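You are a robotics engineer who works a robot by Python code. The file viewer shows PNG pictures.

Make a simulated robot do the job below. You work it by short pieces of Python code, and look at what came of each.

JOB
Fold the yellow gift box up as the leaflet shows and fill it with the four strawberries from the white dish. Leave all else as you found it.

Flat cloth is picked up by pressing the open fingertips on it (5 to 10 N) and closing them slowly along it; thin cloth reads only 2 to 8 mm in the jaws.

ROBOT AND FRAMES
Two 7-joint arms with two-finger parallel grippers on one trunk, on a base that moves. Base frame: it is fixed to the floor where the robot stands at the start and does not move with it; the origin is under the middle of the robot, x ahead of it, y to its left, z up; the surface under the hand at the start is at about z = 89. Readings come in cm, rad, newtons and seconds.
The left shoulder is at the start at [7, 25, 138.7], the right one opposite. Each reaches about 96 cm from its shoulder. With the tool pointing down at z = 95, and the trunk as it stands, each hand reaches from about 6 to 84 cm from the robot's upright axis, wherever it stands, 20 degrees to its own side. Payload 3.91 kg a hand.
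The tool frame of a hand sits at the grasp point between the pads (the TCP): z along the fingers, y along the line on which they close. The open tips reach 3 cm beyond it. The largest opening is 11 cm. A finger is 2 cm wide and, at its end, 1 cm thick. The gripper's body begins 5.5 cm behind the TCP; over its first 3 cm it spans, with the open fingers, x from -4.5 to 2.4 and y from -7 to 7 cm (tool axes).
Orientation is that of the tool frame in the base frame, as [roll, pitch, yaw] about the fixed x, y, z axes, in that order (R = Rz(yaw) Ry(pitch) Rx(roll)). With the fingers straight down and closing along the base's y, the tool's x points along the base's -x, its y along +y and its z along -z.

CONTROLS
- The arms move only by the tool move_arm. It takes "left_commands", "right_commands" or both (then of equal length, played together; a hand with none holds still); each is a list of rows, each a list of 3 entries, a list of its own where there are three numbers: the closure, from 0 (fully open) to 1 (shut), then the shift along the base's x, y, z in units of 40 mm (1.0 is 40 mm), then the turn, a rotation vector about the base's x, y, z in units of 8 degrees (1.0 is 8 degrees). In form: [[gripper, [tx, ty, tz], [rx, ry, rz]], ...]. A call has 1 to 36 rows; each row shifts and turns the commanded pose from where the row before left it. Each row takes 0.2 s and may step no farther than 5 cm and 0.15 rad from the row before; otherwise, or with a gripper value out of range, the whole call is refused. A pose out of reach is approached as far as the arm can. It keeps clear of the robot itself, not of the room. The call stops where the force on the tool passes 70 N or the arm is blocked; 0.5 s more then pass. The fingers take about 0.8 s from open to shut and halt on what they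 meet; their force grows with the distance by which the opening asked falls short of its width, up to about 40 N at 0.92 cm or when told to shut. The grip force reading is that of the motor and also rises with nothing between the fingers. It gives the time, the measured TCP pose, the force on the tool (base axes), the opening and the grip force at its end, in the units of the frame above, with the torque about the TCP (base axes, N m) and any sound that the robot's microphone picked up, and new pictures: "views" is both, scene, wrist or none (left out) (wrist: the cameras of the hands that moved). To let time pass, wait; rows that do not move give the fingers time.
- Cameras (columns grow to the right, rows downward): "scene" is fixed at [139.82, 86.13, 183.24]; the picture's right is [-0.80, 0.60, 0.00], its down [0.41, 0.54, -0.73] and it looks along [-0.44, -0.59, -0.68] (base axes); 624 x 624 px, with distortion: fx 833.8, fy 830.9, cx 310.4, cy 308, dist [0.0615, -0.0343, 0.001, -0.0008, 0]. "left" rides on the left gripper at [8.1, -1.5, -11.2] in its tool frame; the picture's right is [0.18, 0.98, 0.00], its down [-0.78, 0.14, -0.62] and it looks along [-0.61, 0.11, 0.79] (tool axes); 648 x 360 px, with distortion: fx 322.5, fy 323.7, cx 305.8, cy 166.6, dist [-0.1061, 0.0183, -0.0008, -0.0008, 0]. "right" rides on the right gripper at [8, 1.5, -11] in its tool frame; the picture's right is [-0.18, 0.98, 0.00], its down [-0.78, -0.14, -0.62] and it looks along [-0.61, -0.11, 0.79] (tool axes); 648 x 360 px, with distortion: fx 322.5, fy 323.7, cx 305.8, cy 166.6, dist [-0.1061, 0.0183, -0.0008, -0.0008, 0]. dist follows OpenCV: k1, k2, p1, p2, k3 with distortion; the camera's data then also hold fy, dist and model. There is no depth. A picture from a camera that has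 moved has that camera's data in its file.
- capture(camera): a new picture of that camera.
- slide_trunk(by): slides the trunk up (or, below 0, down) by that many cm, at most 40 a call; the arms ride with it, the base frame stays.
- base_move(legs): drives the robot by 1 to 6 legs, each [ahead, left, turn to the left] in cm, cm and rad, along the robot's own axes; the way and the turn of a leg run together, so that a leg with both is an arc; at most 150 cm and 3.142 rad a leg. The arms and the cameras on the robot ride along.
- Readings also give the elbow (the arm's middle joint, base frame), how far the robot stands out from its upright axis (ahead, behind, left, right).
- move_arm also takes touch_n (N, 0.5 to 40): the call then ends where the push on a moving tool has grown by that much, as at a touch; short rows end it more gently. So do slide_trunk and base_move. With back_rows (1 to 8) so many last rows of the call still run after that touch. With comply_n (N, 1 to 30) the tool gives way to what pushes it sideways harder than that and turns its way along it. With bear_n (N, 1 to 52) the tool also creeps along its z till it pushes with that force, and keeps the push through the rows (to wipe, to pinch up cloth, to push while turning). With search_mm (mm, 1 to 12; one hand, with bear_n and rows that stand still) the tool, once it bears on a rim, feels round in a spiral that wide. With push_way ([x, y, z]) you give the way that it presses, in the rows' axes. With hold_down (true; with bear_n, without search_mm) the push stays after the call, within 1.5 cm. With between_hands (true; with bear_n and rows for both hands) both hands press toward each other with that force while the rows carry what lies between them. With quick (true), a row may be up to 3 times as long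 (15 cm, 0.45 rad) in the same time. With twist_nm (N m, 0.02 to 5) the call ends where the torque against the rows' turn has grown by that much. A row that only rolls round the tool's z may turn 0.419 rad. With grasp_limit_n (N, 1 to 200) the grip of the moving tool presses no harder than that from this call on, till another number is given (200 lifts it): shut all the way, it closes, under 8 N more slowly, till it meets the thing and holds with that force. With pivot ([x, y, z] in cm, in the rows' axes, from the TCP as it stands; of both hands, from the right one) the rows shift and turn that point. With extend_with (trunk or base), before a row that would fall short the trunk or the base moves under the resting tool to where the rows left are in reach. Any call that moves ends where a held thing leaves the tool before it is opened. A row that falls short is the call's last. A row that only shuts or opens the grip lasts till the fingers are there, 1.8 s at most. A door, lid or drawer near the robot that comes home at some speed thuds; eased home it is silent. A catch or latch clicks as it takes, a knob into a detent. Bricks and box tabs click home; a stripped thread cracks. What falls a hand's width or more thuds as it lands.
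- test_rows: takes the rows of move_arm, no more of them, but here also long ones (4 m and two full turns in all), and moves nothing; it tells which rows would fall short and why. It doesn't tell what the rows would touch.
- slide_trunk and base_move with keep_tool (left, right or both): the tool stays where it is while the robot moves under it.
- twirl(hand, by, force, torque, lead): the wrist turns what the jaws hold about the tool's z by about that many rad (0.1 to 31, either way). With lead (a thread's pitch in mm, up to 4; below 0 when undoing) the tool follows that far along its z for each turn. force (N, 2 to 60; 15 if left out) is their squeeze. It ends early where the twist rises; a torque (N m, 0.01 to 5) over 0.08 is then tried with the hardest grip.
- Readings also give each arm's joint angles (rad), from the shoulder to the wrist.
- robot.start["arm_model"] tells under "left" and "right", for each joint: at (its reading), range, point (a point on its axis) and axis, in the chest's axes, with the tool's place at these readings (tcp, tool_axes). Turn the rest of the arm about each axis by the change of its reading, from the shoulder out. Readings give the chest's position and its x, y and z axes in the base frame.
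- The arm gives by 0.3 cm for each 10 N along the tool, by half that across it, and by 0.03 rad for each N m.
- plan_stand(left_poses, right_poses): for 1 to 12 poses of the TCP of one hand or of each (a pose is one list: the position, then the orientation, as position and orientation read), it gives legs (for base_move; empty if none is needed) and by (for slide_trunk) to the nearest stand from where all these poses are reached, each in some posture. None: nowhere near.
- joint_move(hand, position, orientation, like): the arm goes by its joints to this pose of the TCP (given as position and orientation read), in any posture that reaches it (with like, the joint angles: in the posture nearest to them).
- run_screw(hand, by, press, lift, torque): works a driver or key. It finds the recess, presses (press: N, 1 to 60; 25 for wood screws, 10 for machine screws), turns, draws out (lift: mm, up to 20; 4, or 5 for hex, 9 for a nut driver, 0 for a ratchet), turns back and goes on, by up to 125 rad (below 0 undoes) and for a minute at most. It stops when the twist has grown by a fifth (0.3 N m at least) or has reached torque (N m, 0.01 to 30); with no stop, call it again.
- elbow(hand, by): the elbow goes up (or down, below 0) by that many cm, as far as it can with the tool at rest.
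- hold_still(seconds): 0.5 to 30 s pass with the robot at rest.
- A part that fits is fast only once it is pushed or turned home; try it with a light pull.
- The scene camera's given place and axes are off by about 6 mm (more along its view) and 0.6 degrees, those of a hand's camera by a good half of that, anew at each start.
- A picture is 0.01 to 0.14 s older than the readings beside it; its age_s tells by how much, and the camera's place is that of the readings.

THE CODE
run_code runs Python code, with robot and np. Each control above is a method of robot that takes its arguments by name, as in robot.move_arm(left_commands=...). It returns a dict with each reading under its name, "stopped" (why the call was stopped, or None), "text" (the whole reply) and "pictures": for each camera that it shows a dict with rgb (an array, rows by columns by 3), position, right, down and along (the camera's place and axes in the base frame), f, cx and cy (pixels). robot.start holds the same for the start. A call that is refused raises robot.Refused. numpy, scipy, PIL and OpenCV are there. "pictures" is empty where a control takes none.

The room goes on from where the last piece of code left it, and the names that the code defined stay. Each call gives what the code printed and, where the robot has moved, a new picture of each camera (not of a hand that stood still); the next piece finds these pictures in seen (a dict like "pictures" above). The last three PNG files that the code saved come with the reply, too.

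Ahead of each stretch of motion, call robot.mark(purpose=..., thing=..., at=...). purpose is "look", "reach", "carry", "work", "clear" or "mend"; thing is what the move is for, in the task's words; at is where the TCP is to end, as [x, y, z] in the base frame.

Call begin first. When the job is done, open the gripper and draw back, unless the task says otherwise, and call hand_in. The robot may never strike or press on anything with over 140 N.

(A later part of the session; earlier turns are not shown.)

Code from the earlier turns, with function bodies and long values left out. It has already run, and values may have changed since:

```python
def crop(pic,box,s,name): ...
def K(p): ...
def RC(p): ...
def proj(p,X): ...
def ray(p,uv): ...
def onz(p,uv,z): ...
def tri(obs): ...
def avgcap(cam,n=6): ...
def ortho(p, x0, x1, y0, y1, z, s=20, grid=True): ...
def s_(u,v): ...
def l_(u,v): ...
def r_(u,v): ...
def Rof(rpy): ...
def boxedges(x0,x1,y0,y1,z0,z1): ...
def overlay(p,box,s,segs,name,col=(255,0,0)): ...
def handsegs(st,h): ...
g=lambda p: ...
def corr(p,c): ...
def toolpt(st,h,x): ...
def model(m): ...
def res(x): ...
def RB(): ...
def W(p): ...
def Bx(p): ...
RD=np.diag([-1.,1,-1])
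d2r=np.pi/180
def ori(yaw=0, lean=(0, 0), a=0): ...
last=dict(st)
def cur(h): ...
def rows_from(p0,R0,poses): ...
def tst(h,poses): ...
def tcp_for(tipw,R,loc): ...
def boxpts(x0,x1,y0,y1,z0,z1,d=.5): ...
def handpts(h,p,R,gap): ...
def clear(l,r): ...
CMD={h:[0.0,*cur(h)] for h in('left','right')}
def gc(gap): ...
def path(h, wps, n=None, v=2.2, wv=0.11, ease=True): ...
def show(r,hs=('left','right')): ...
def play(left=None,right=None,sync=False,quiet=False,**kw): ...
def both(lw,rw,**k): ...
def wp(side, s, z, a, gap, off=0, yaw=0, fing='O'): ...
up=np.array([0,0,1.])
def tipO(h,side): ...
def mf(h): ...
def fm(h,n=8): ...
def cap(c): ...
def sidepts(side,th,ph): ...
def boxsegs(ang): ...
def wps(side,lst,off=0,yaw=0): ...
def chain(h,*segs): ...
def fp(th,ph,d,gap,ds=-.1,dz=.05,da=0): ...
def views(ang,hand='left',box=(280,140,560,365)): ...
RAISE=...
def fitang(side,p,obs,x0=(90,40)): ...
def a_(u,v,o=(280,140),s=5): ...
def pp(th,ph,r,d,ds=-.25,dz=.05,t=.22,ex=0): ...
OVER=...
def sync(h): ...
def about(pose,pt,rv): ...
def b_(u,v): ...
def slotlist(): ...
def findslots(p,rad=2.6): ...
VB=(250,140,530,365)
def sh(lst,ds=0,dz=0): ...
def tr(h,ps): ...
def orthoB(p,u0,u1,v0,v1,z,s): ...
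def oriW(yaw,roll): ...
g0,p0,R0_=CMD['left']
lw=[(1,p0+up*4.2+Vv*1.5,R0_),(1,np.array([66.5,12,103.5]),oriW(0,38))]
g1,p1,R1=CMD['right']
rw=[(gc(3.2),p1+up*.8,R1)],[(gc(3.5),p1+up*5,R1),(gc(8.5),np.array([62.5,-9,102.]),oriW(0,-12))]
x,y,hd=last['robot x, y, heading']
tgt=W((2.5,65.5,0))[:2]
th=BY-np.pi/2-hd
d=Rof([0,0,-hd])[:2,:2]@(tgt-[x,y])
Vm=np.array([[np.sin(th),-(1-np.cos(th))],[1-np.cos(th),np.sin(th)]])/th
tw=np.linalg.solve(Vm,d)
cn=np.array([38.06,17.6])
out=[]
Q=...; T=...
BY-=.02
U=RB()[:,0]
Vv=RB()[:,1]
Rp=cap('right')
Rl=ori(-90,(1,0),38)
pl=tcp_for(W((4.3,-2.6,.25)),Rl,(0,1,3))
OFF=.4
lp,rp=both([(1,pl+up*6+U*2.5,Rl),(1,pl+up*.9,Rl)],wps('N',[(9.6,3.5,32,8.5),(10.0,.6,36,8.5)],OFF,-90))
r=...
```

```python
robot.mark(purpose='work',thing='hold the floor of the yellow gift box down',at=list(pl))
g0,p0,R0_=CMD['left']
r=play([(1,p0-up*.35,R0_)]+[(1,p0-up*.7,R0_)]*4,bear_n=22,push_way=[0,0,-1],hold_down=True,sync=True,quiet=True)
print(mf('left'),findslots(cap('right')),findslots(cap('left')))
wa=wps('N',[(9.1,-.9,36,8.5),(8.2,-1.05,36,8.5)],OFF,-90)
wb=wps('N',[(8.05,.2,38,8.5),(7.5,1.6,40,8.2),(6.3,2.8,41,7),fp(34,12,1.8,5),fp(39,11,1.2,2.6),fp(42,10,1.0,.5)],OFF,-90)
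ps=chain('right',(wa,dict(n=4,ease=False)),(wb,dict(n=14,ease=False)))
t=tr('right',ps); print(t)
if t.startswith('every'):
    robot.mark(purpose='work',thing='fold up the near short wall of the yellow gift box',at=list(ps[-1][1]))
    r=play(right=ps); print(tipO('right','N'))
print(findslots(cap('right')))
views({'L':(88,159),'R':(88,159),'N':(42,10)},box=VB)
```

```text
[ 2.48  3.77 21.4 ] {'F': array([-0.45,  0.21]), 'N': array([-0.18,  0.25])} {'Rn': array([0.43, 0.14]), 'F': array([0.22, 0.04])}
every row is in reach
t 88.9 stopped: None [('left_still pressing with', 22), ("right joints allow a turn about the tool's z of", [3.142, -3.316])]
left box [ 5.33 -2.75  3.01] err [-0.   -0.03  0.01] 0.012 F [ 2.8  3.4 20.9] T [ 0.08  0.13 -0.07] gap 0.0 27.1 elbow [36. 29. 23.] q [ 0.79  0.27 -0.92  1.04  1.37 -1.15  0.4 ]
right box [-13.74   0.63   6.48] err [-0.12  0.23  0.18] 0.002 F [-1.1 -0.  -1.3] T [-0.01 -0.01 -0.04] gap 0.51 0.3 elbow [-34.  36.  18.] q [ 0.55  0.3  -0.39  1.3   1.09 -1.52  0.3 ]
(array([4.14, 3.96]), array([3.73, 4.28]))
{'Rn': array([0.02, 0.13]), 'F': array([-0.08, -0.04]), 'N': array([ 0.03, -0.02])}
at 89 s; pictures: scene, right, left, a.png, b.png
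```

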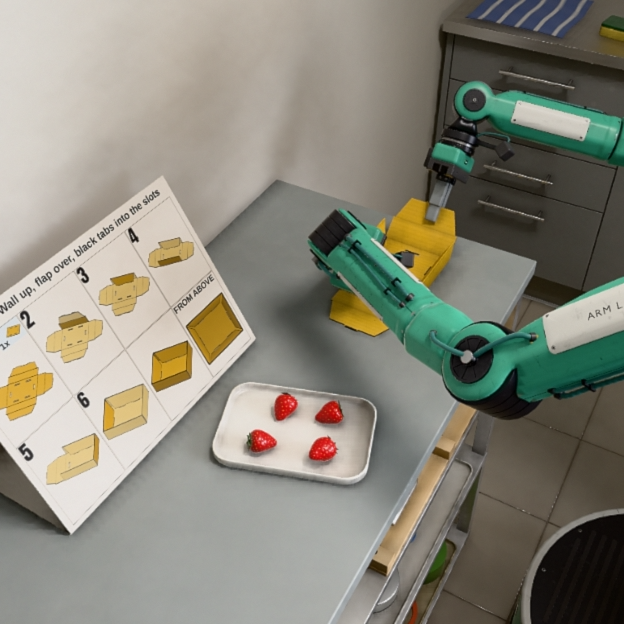

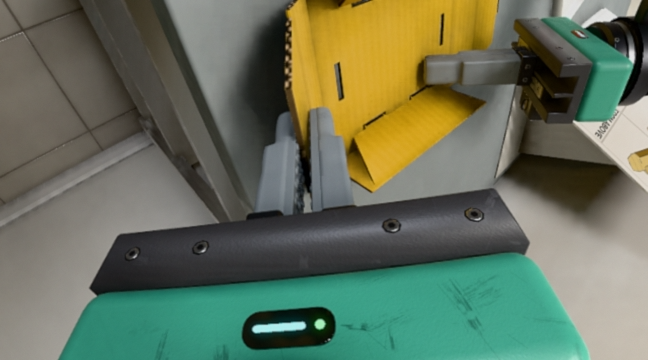

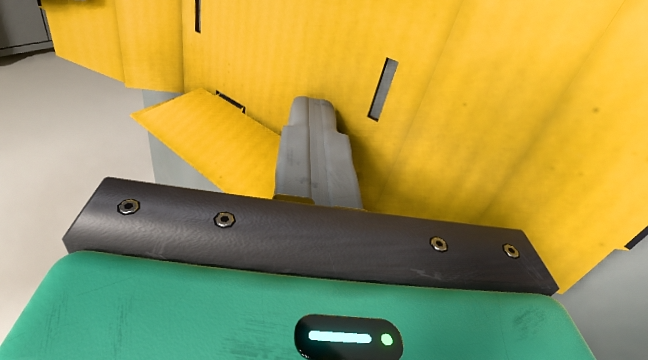

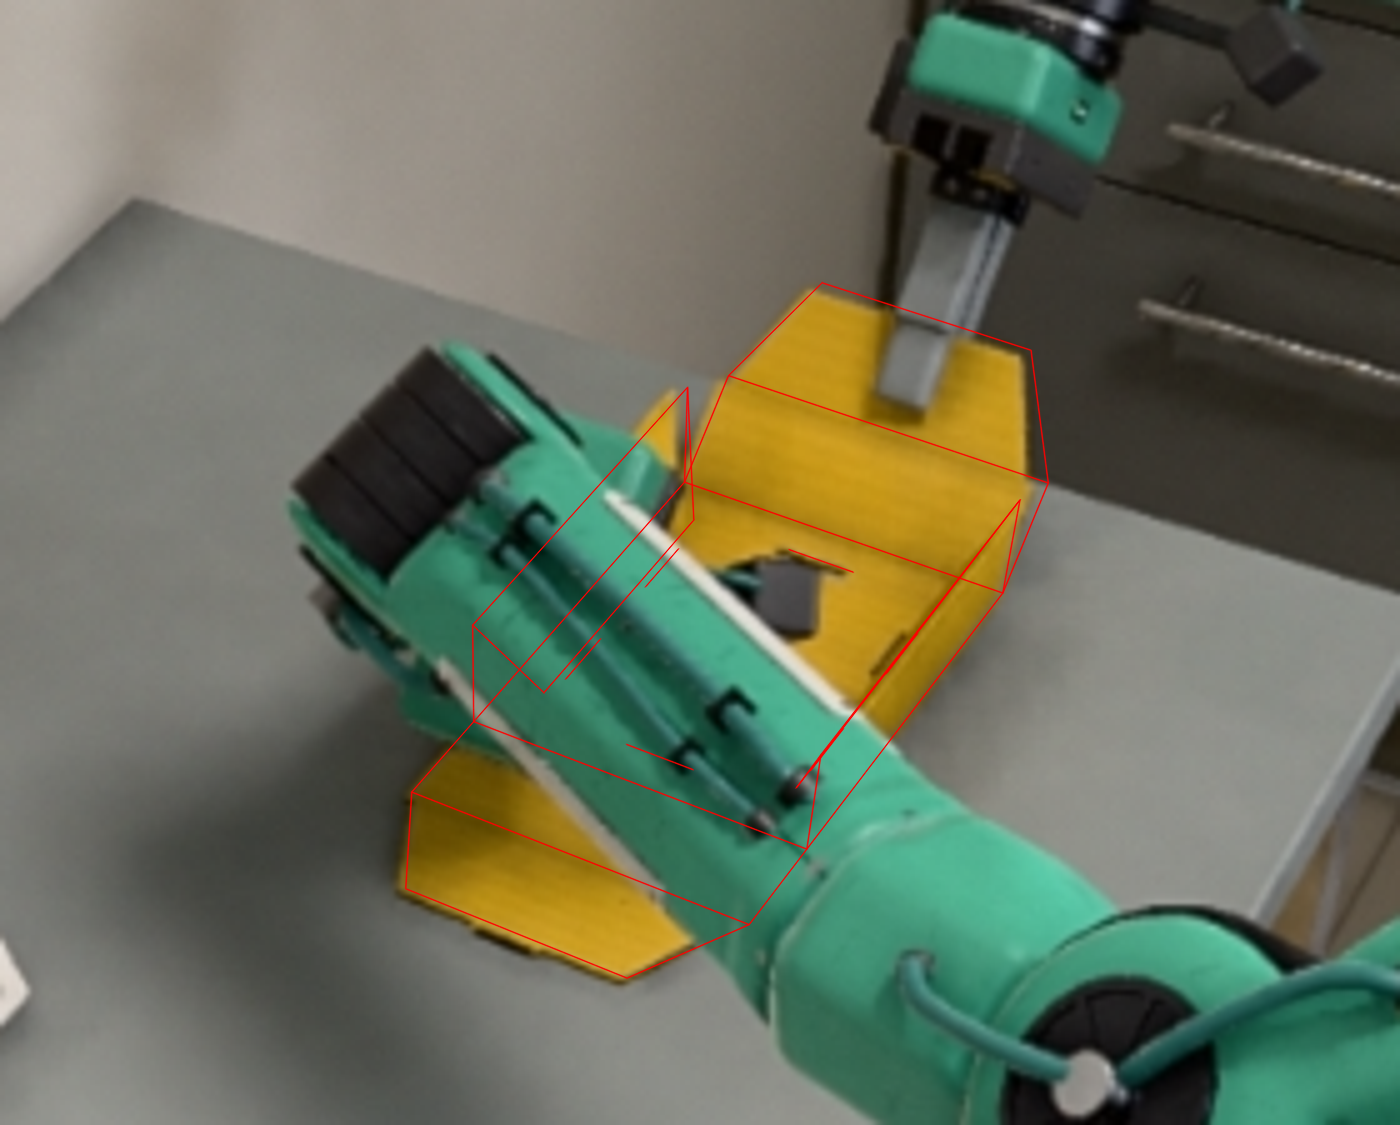

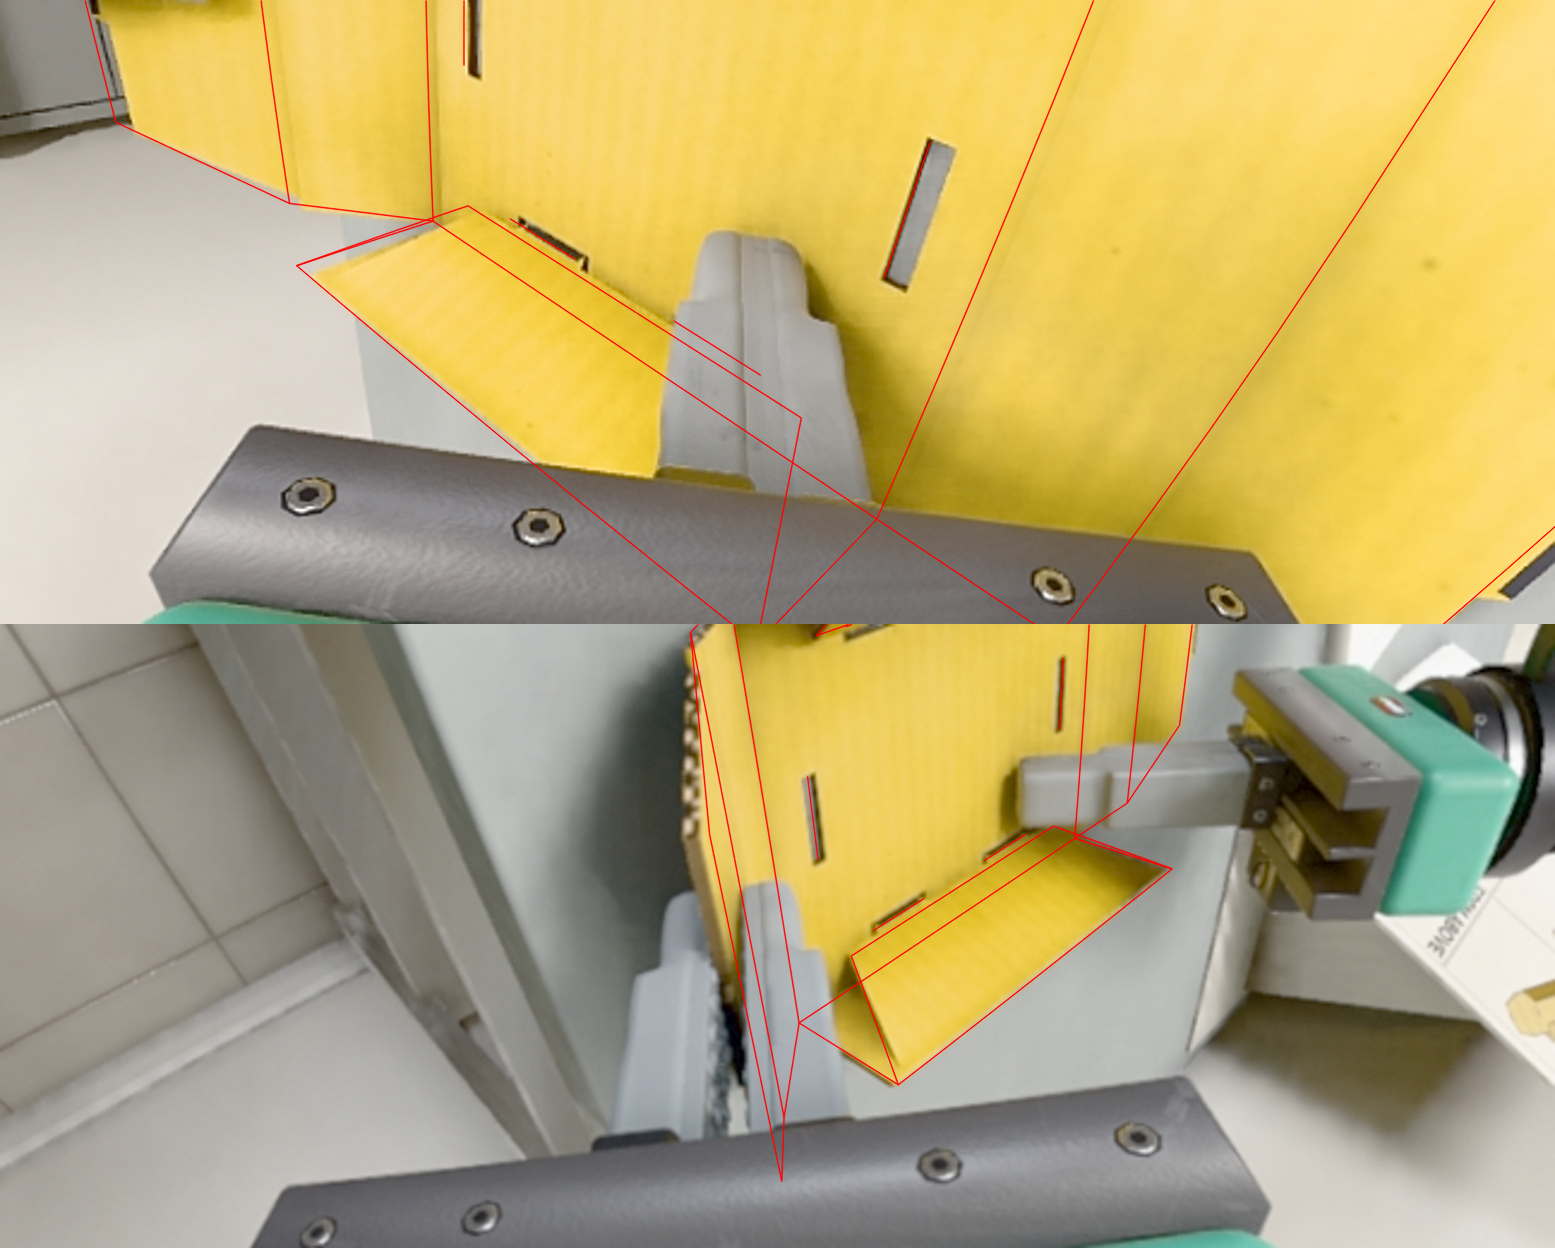

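```python
w6=wps('N',[fp(th,ph_,1.0,.5,ds=-.1,dz=-.05) for th,ph_ in ((42,20),(42,35),(41,50),(40,65),(39,79))],OFF,-90)
RS=sh([(3.3,4.1,-20,2.2)]+RAISE[1:6],.15,-.1)+[(-.1,3.65,37,6.6)]
w7=wps('N',RS,OFF,-90)
ps=chain('right',(w6,dict(n=12)),(w7,dict(v=.7,wv=.1,ease=False)))
t=tr('right',ps); print(len(ps),t)
if t.startswith('every'):
    robot.mark(purpose='work',thing='crease the near short flap and stand its wall up',at=list(ps[-1][1]))
    r=play(right=ps); print(tipO('right','N'))
    if r['stopped']: sync('right')
    views({'L':(88,159),'R':(88,159),'N':(92,33)},box=VB)
```

```text
25 every row is in reach
t 94.6 stopped: None [('left_still pressing with', 22), ("right joints allow a turn about the tool's z of", [2.793, -3.491])]
left box [ 5.31 -2.77  3.01] err [-0.02 -0.05  0.01] 0.013 F [ 3.   3.8 21.1] T [ 0.12  0.16 -0.06] gap 0.0 27.5 elbow [36. 29. 23.] q [ 0.79  0.27 -0.92  1.04  1.37 -1.14  0.39]
right box [-7.02  0.31  8.22] err [ 0.01 -0.09  0.19] 0.005 F [-2.  -1.4 -0.5] T [-0.05  0.13  0.  ] gap 6.63 0.9 elbow [-31.  35.  18.] q [ 0.58  0.21 -0.45  1.32  1.   -1.51  0.42]
(array([-0.1 ,  3.83]), array([-5.4 ,  7.81]))
at 95 s; pictures: scene, right, a.png, b.png
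```

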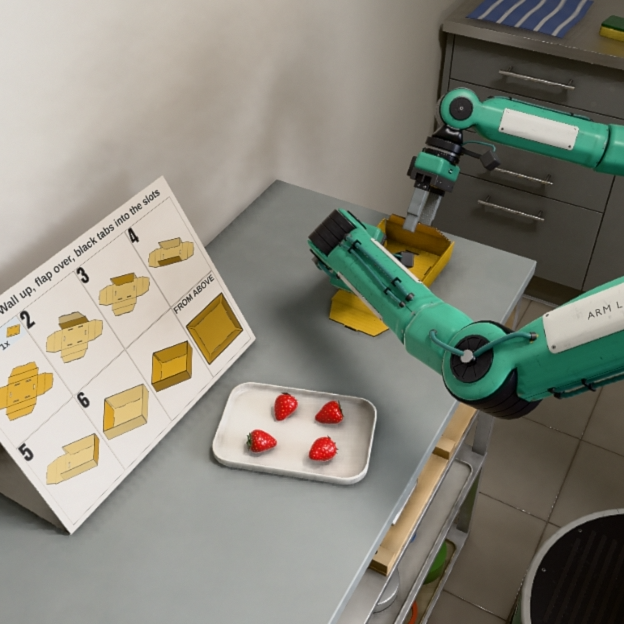

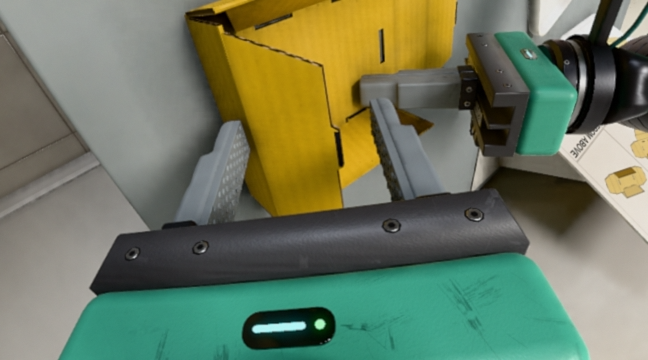

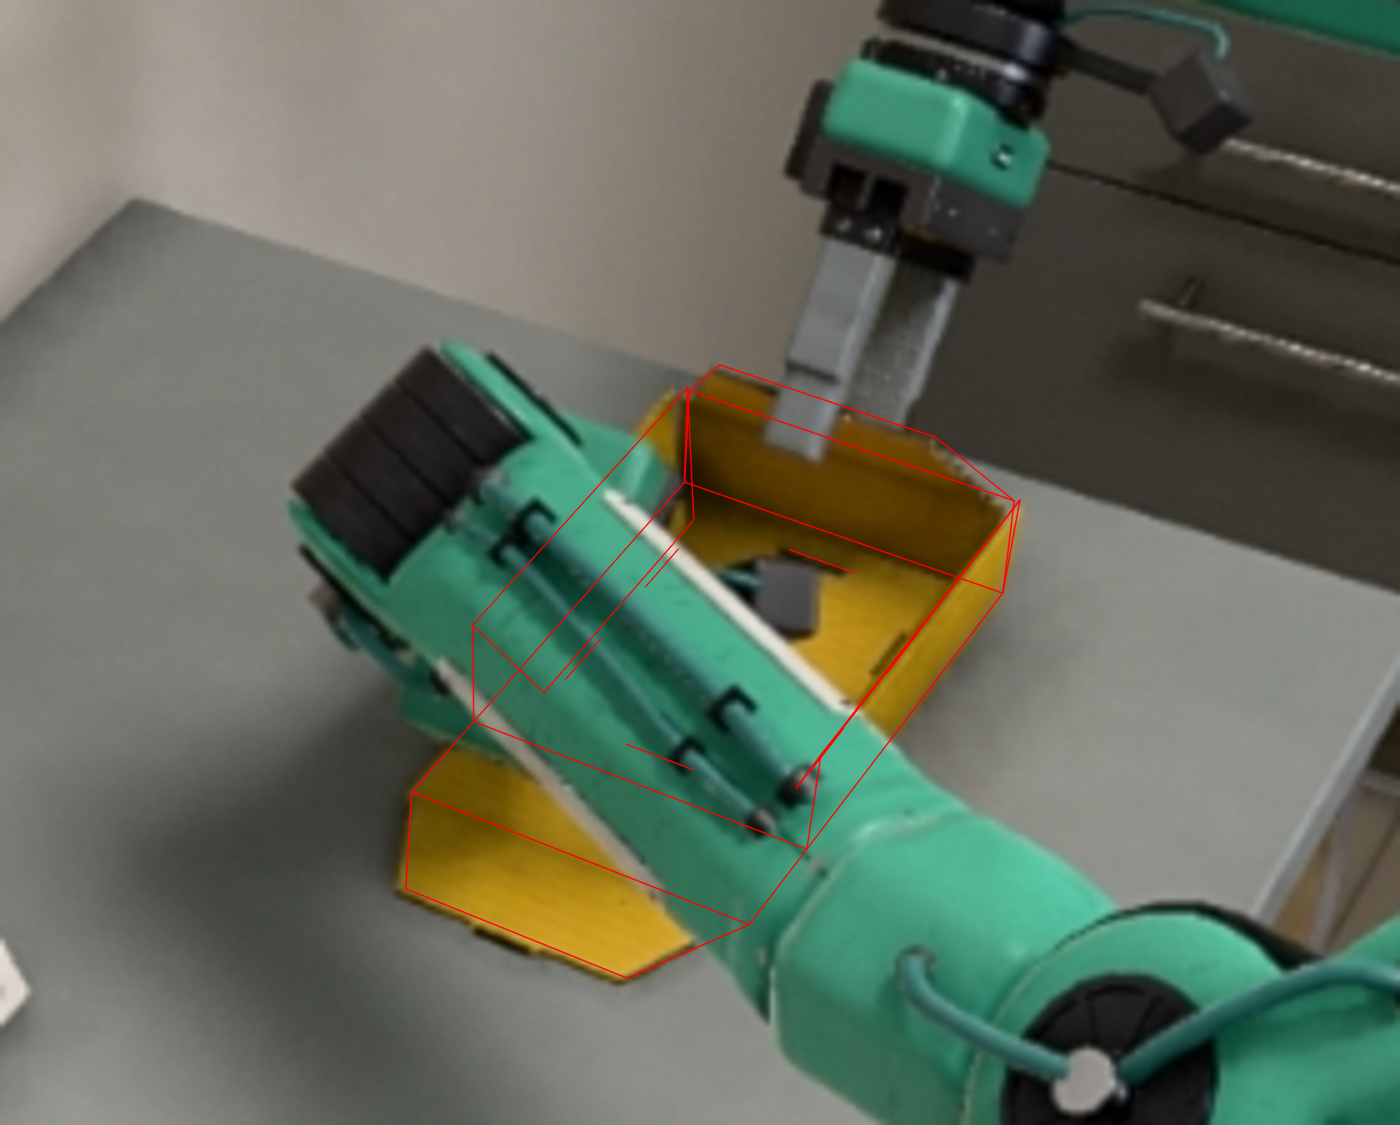

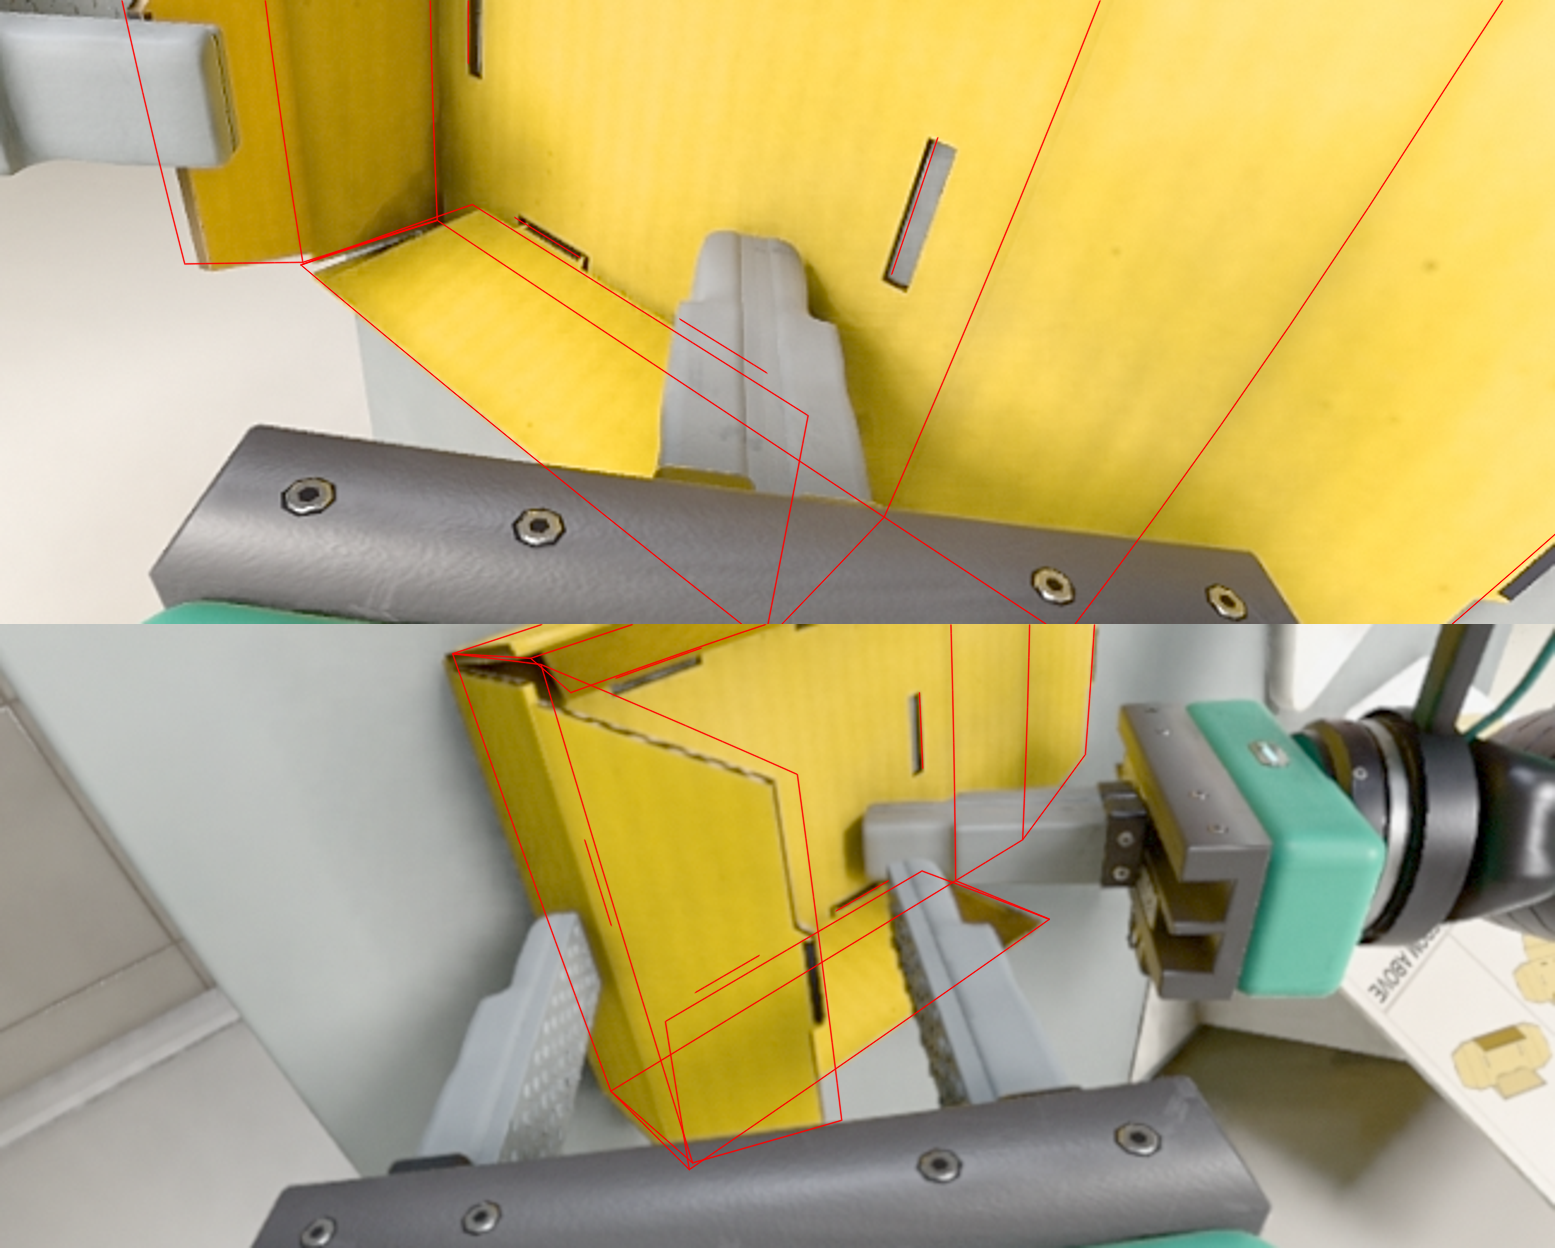

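```python
k=dict(ds=-.12,dz=-.15); k2=dict(ds=-.02,dz=-.2)
OV=[(-.35,3.6,60,6.2),(-.35,3.6,66,4.55),pp(96,45,3.5,3.7,**k),pp(95,65,3.45,3.65,**k),pp(93,85,3.3,3.6,**k)]
DN=[pp(91,105,2.9,3.5,**k2),pp(88,122,2.3,3.45,**k2),pp(86,138,1.6,3.45,**k2),pp(86,148,1.3,3.45,**k2)]
w8=wps('N',OV,OFF,-90); w9=wps('N',DN,OFF,-90)
ps=chain('right',(w8[:1],dict(n=4,ease=False)),(w8[1:2],dict(n=3,ease=False)),(w8[2:5],dict(n=8,ease=False)),(w9,dict(n=10,ease=False)))
t=tr('right',ps); print(t)
if t.startswith('every'):
    robot.mark(purpose='work',thing='fold the near short flap over into the box',at=list(ps[-1][1]))
    r=play(right=ps[:15],quiet=True); F=RB().T@r['right_contact_force']; print(tipO('right','N'),F,r['stopped'])
    overlay(g(cap('right')),(100,0,500,260),3,boxsegs({'L':(88,159),'R':(88,159),'N':(94,80)}),'c.png')
    if 1.2<F[2]<10 and not r['stopped']:
        r=play(right=ps[15:]); print(tipO('right','N'))
    views({'L':(88,159),'R':(88,159),'N':(86,148)},box=VB)
```

```text
every row is in reach
(array([0.  , 3.48]), array([-3.97,  4.88])) [ 0.416 -1.13   1.8  ] None
t 100.4 stopped: None [('left_still pressing with', 22), ("right joints allow a turn about the tool's z of", [2.793, -3.84])]
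left box [ 5.34 -2.64  3.11] err [0.01 0.08 0.11] 0.015 F [ 1.3  2.6 21.7] T [ 0.07  0.19 -0.07] gap 0.0 27.3 elbow [36. 29. 23.] q [ 0.79  0.26 -0.92  1.04  1.37 -1.14  0.39]
right box [-7.53  0.48  4.71] err [0.07 0.08 0.19] 0.003 F [-0.9  0.7  2.7] T [-0.02  0.02  0.  ] gap 2.28 1.5 elbow [-30.  32.  20.] q [ 0.67  0.2  -0.7   1.28  0.68 -1.63  0.59]
(array([0.23, 1.57]), array([-2.02,  1.92]))
at 100 s; pictures: scene, right, c.png, a.png, b.png
```

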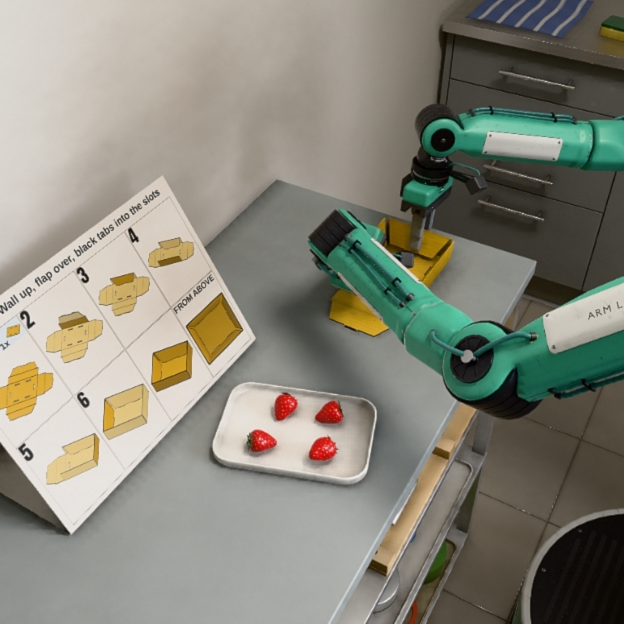

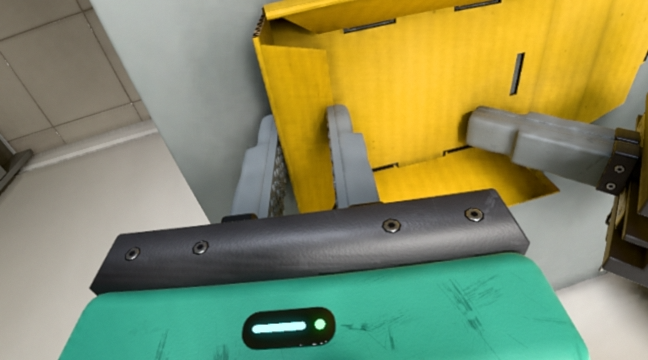

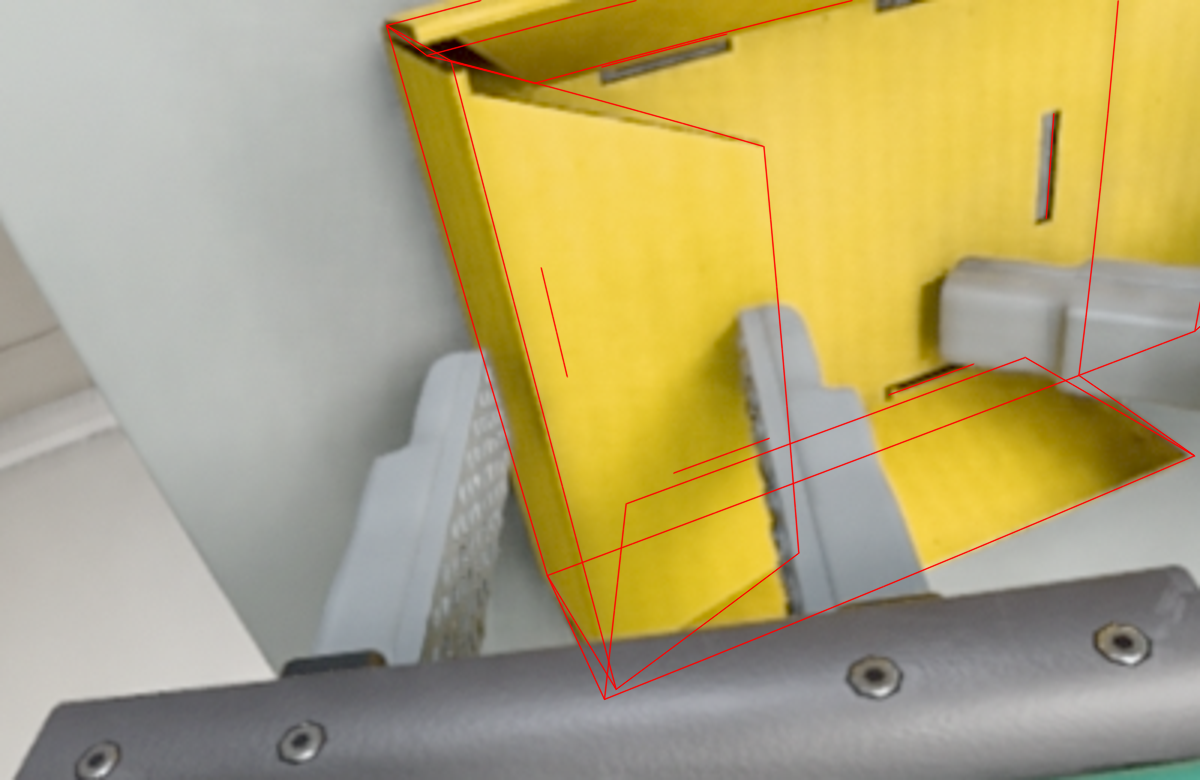

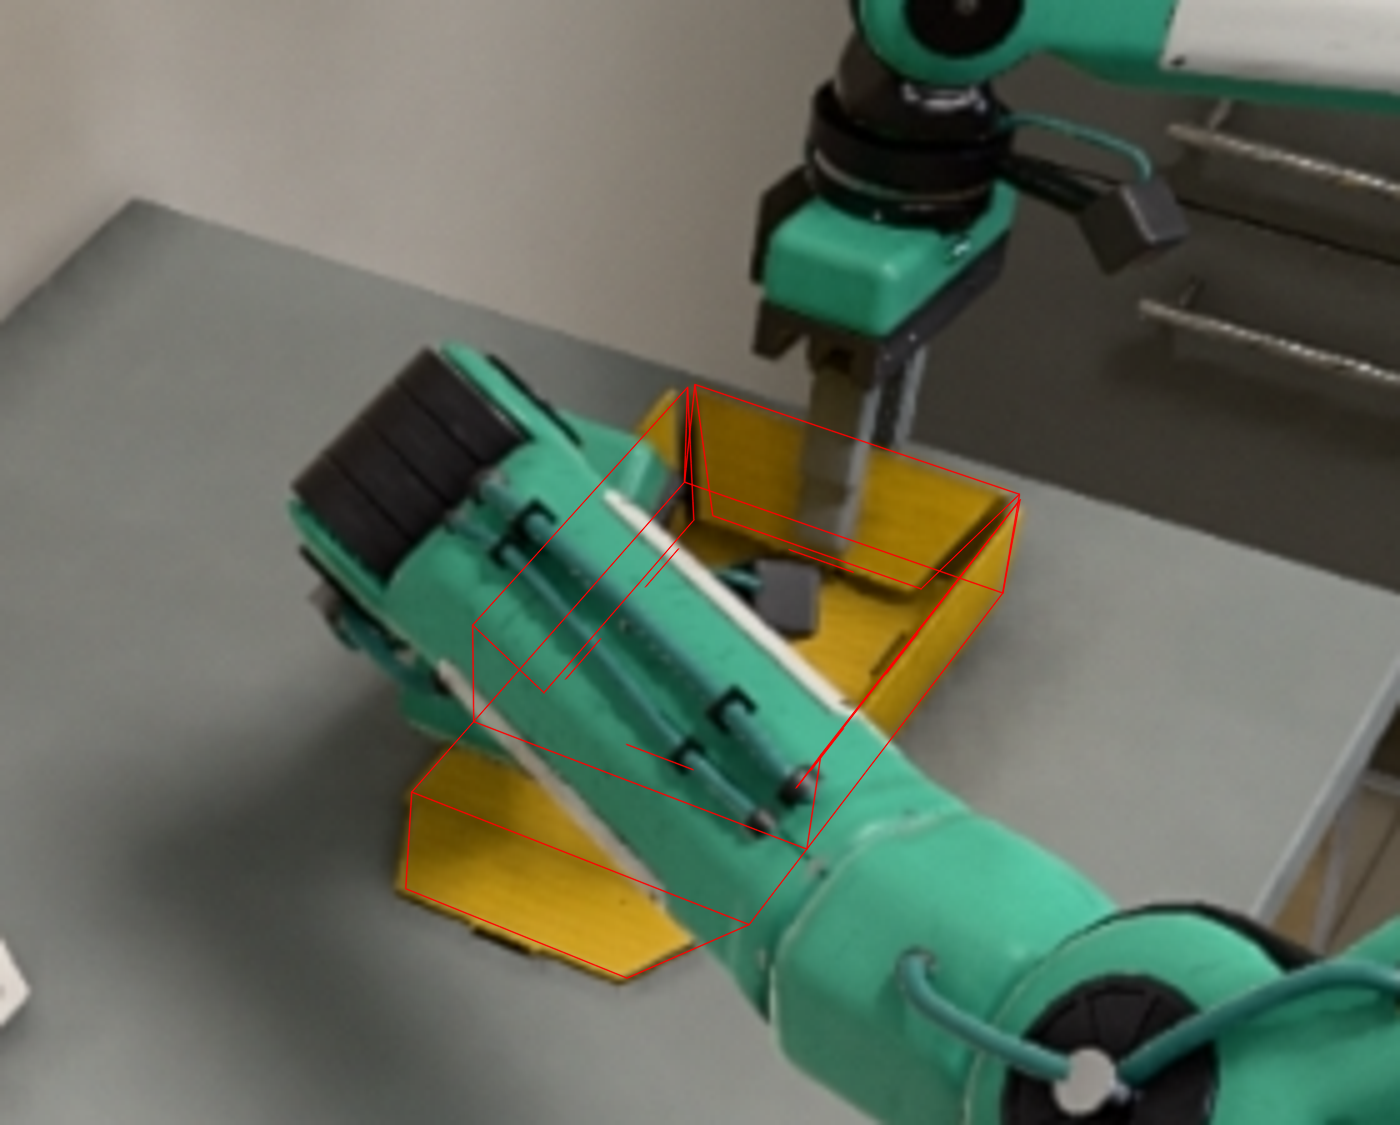

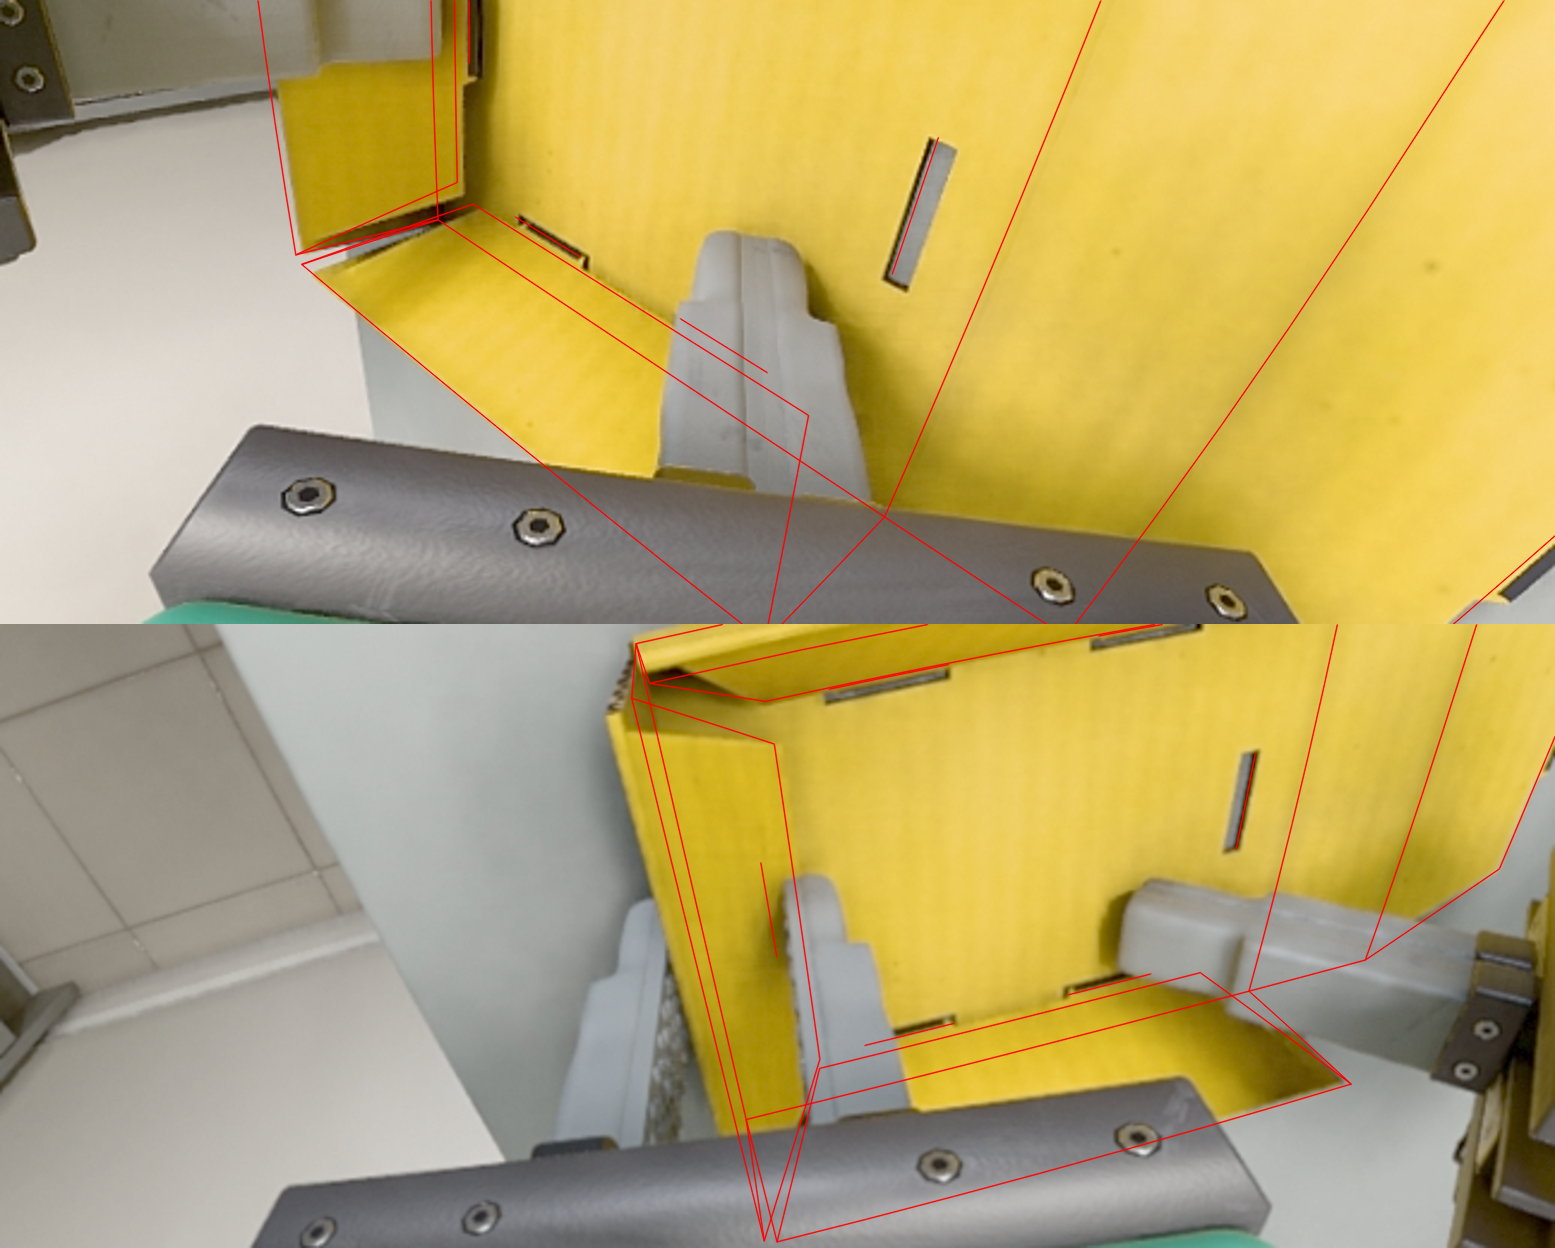

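```python
w10=wps('N',[(.33,1.35,4,1.6),(.18,1.35,2,1.25)],OFF,-90)
robot.mark(purpose='work',thing='press the black tab of the near short flap into the slot',at=list(w10[-1][1]))
ps=chain('right',(w10[:1],dict(n=3,ease=False)),(w10[1:],dict(n=2,ease=False)))
r=play(right=ps+[ps[-1]]*2,grasp_limit_n=8); print(tipO('right','N'))
if r['stopped']: sync('right')
views({'L':(88,159),'R':(88,159),'N':(88,159)},box=VB)
crop(g(cap('left')),(100,0,300,130),6,'c.png');
```

```text
t 102.0 stopped: None [('left_mean force', [0.13, 2.16, 20.93]), ('left_still pressing with', 22), ('right_mean force', [2.35, 1.61, 2.39]), ("right joints allow a turn about the tool's z of", [2.793, -3.84]), ('heard', 'click')]
left box [ 5.34 -2.64  3.11] err [0.01 0.08 0.11] 0.017 F [ 1.7  2.6 20.8] T [ 0.04  0.22 -0.01] gap 0.0 27.5 elbow [36. 29. 23.] q [ 0.79  0.26 -0.92  1.04  1.37 -1.14  0.39]
right box [-7.51  0.53  4.59] err [0.11 0.13 0.22] 0.015 F [2.9 0.7 3. ] T [-0.06 -0.37  0.02] gap 1.43 8.2 elbow [-29.  31.  20.] q [ 0.7   0.18 -0.75  1.26  0.61 -1.67  0.63]
(array([0.11, 1.56]), array([-1.31,  1.63]))
at 102 s; pictures: scene, right, a.png, b.png, c.png
```

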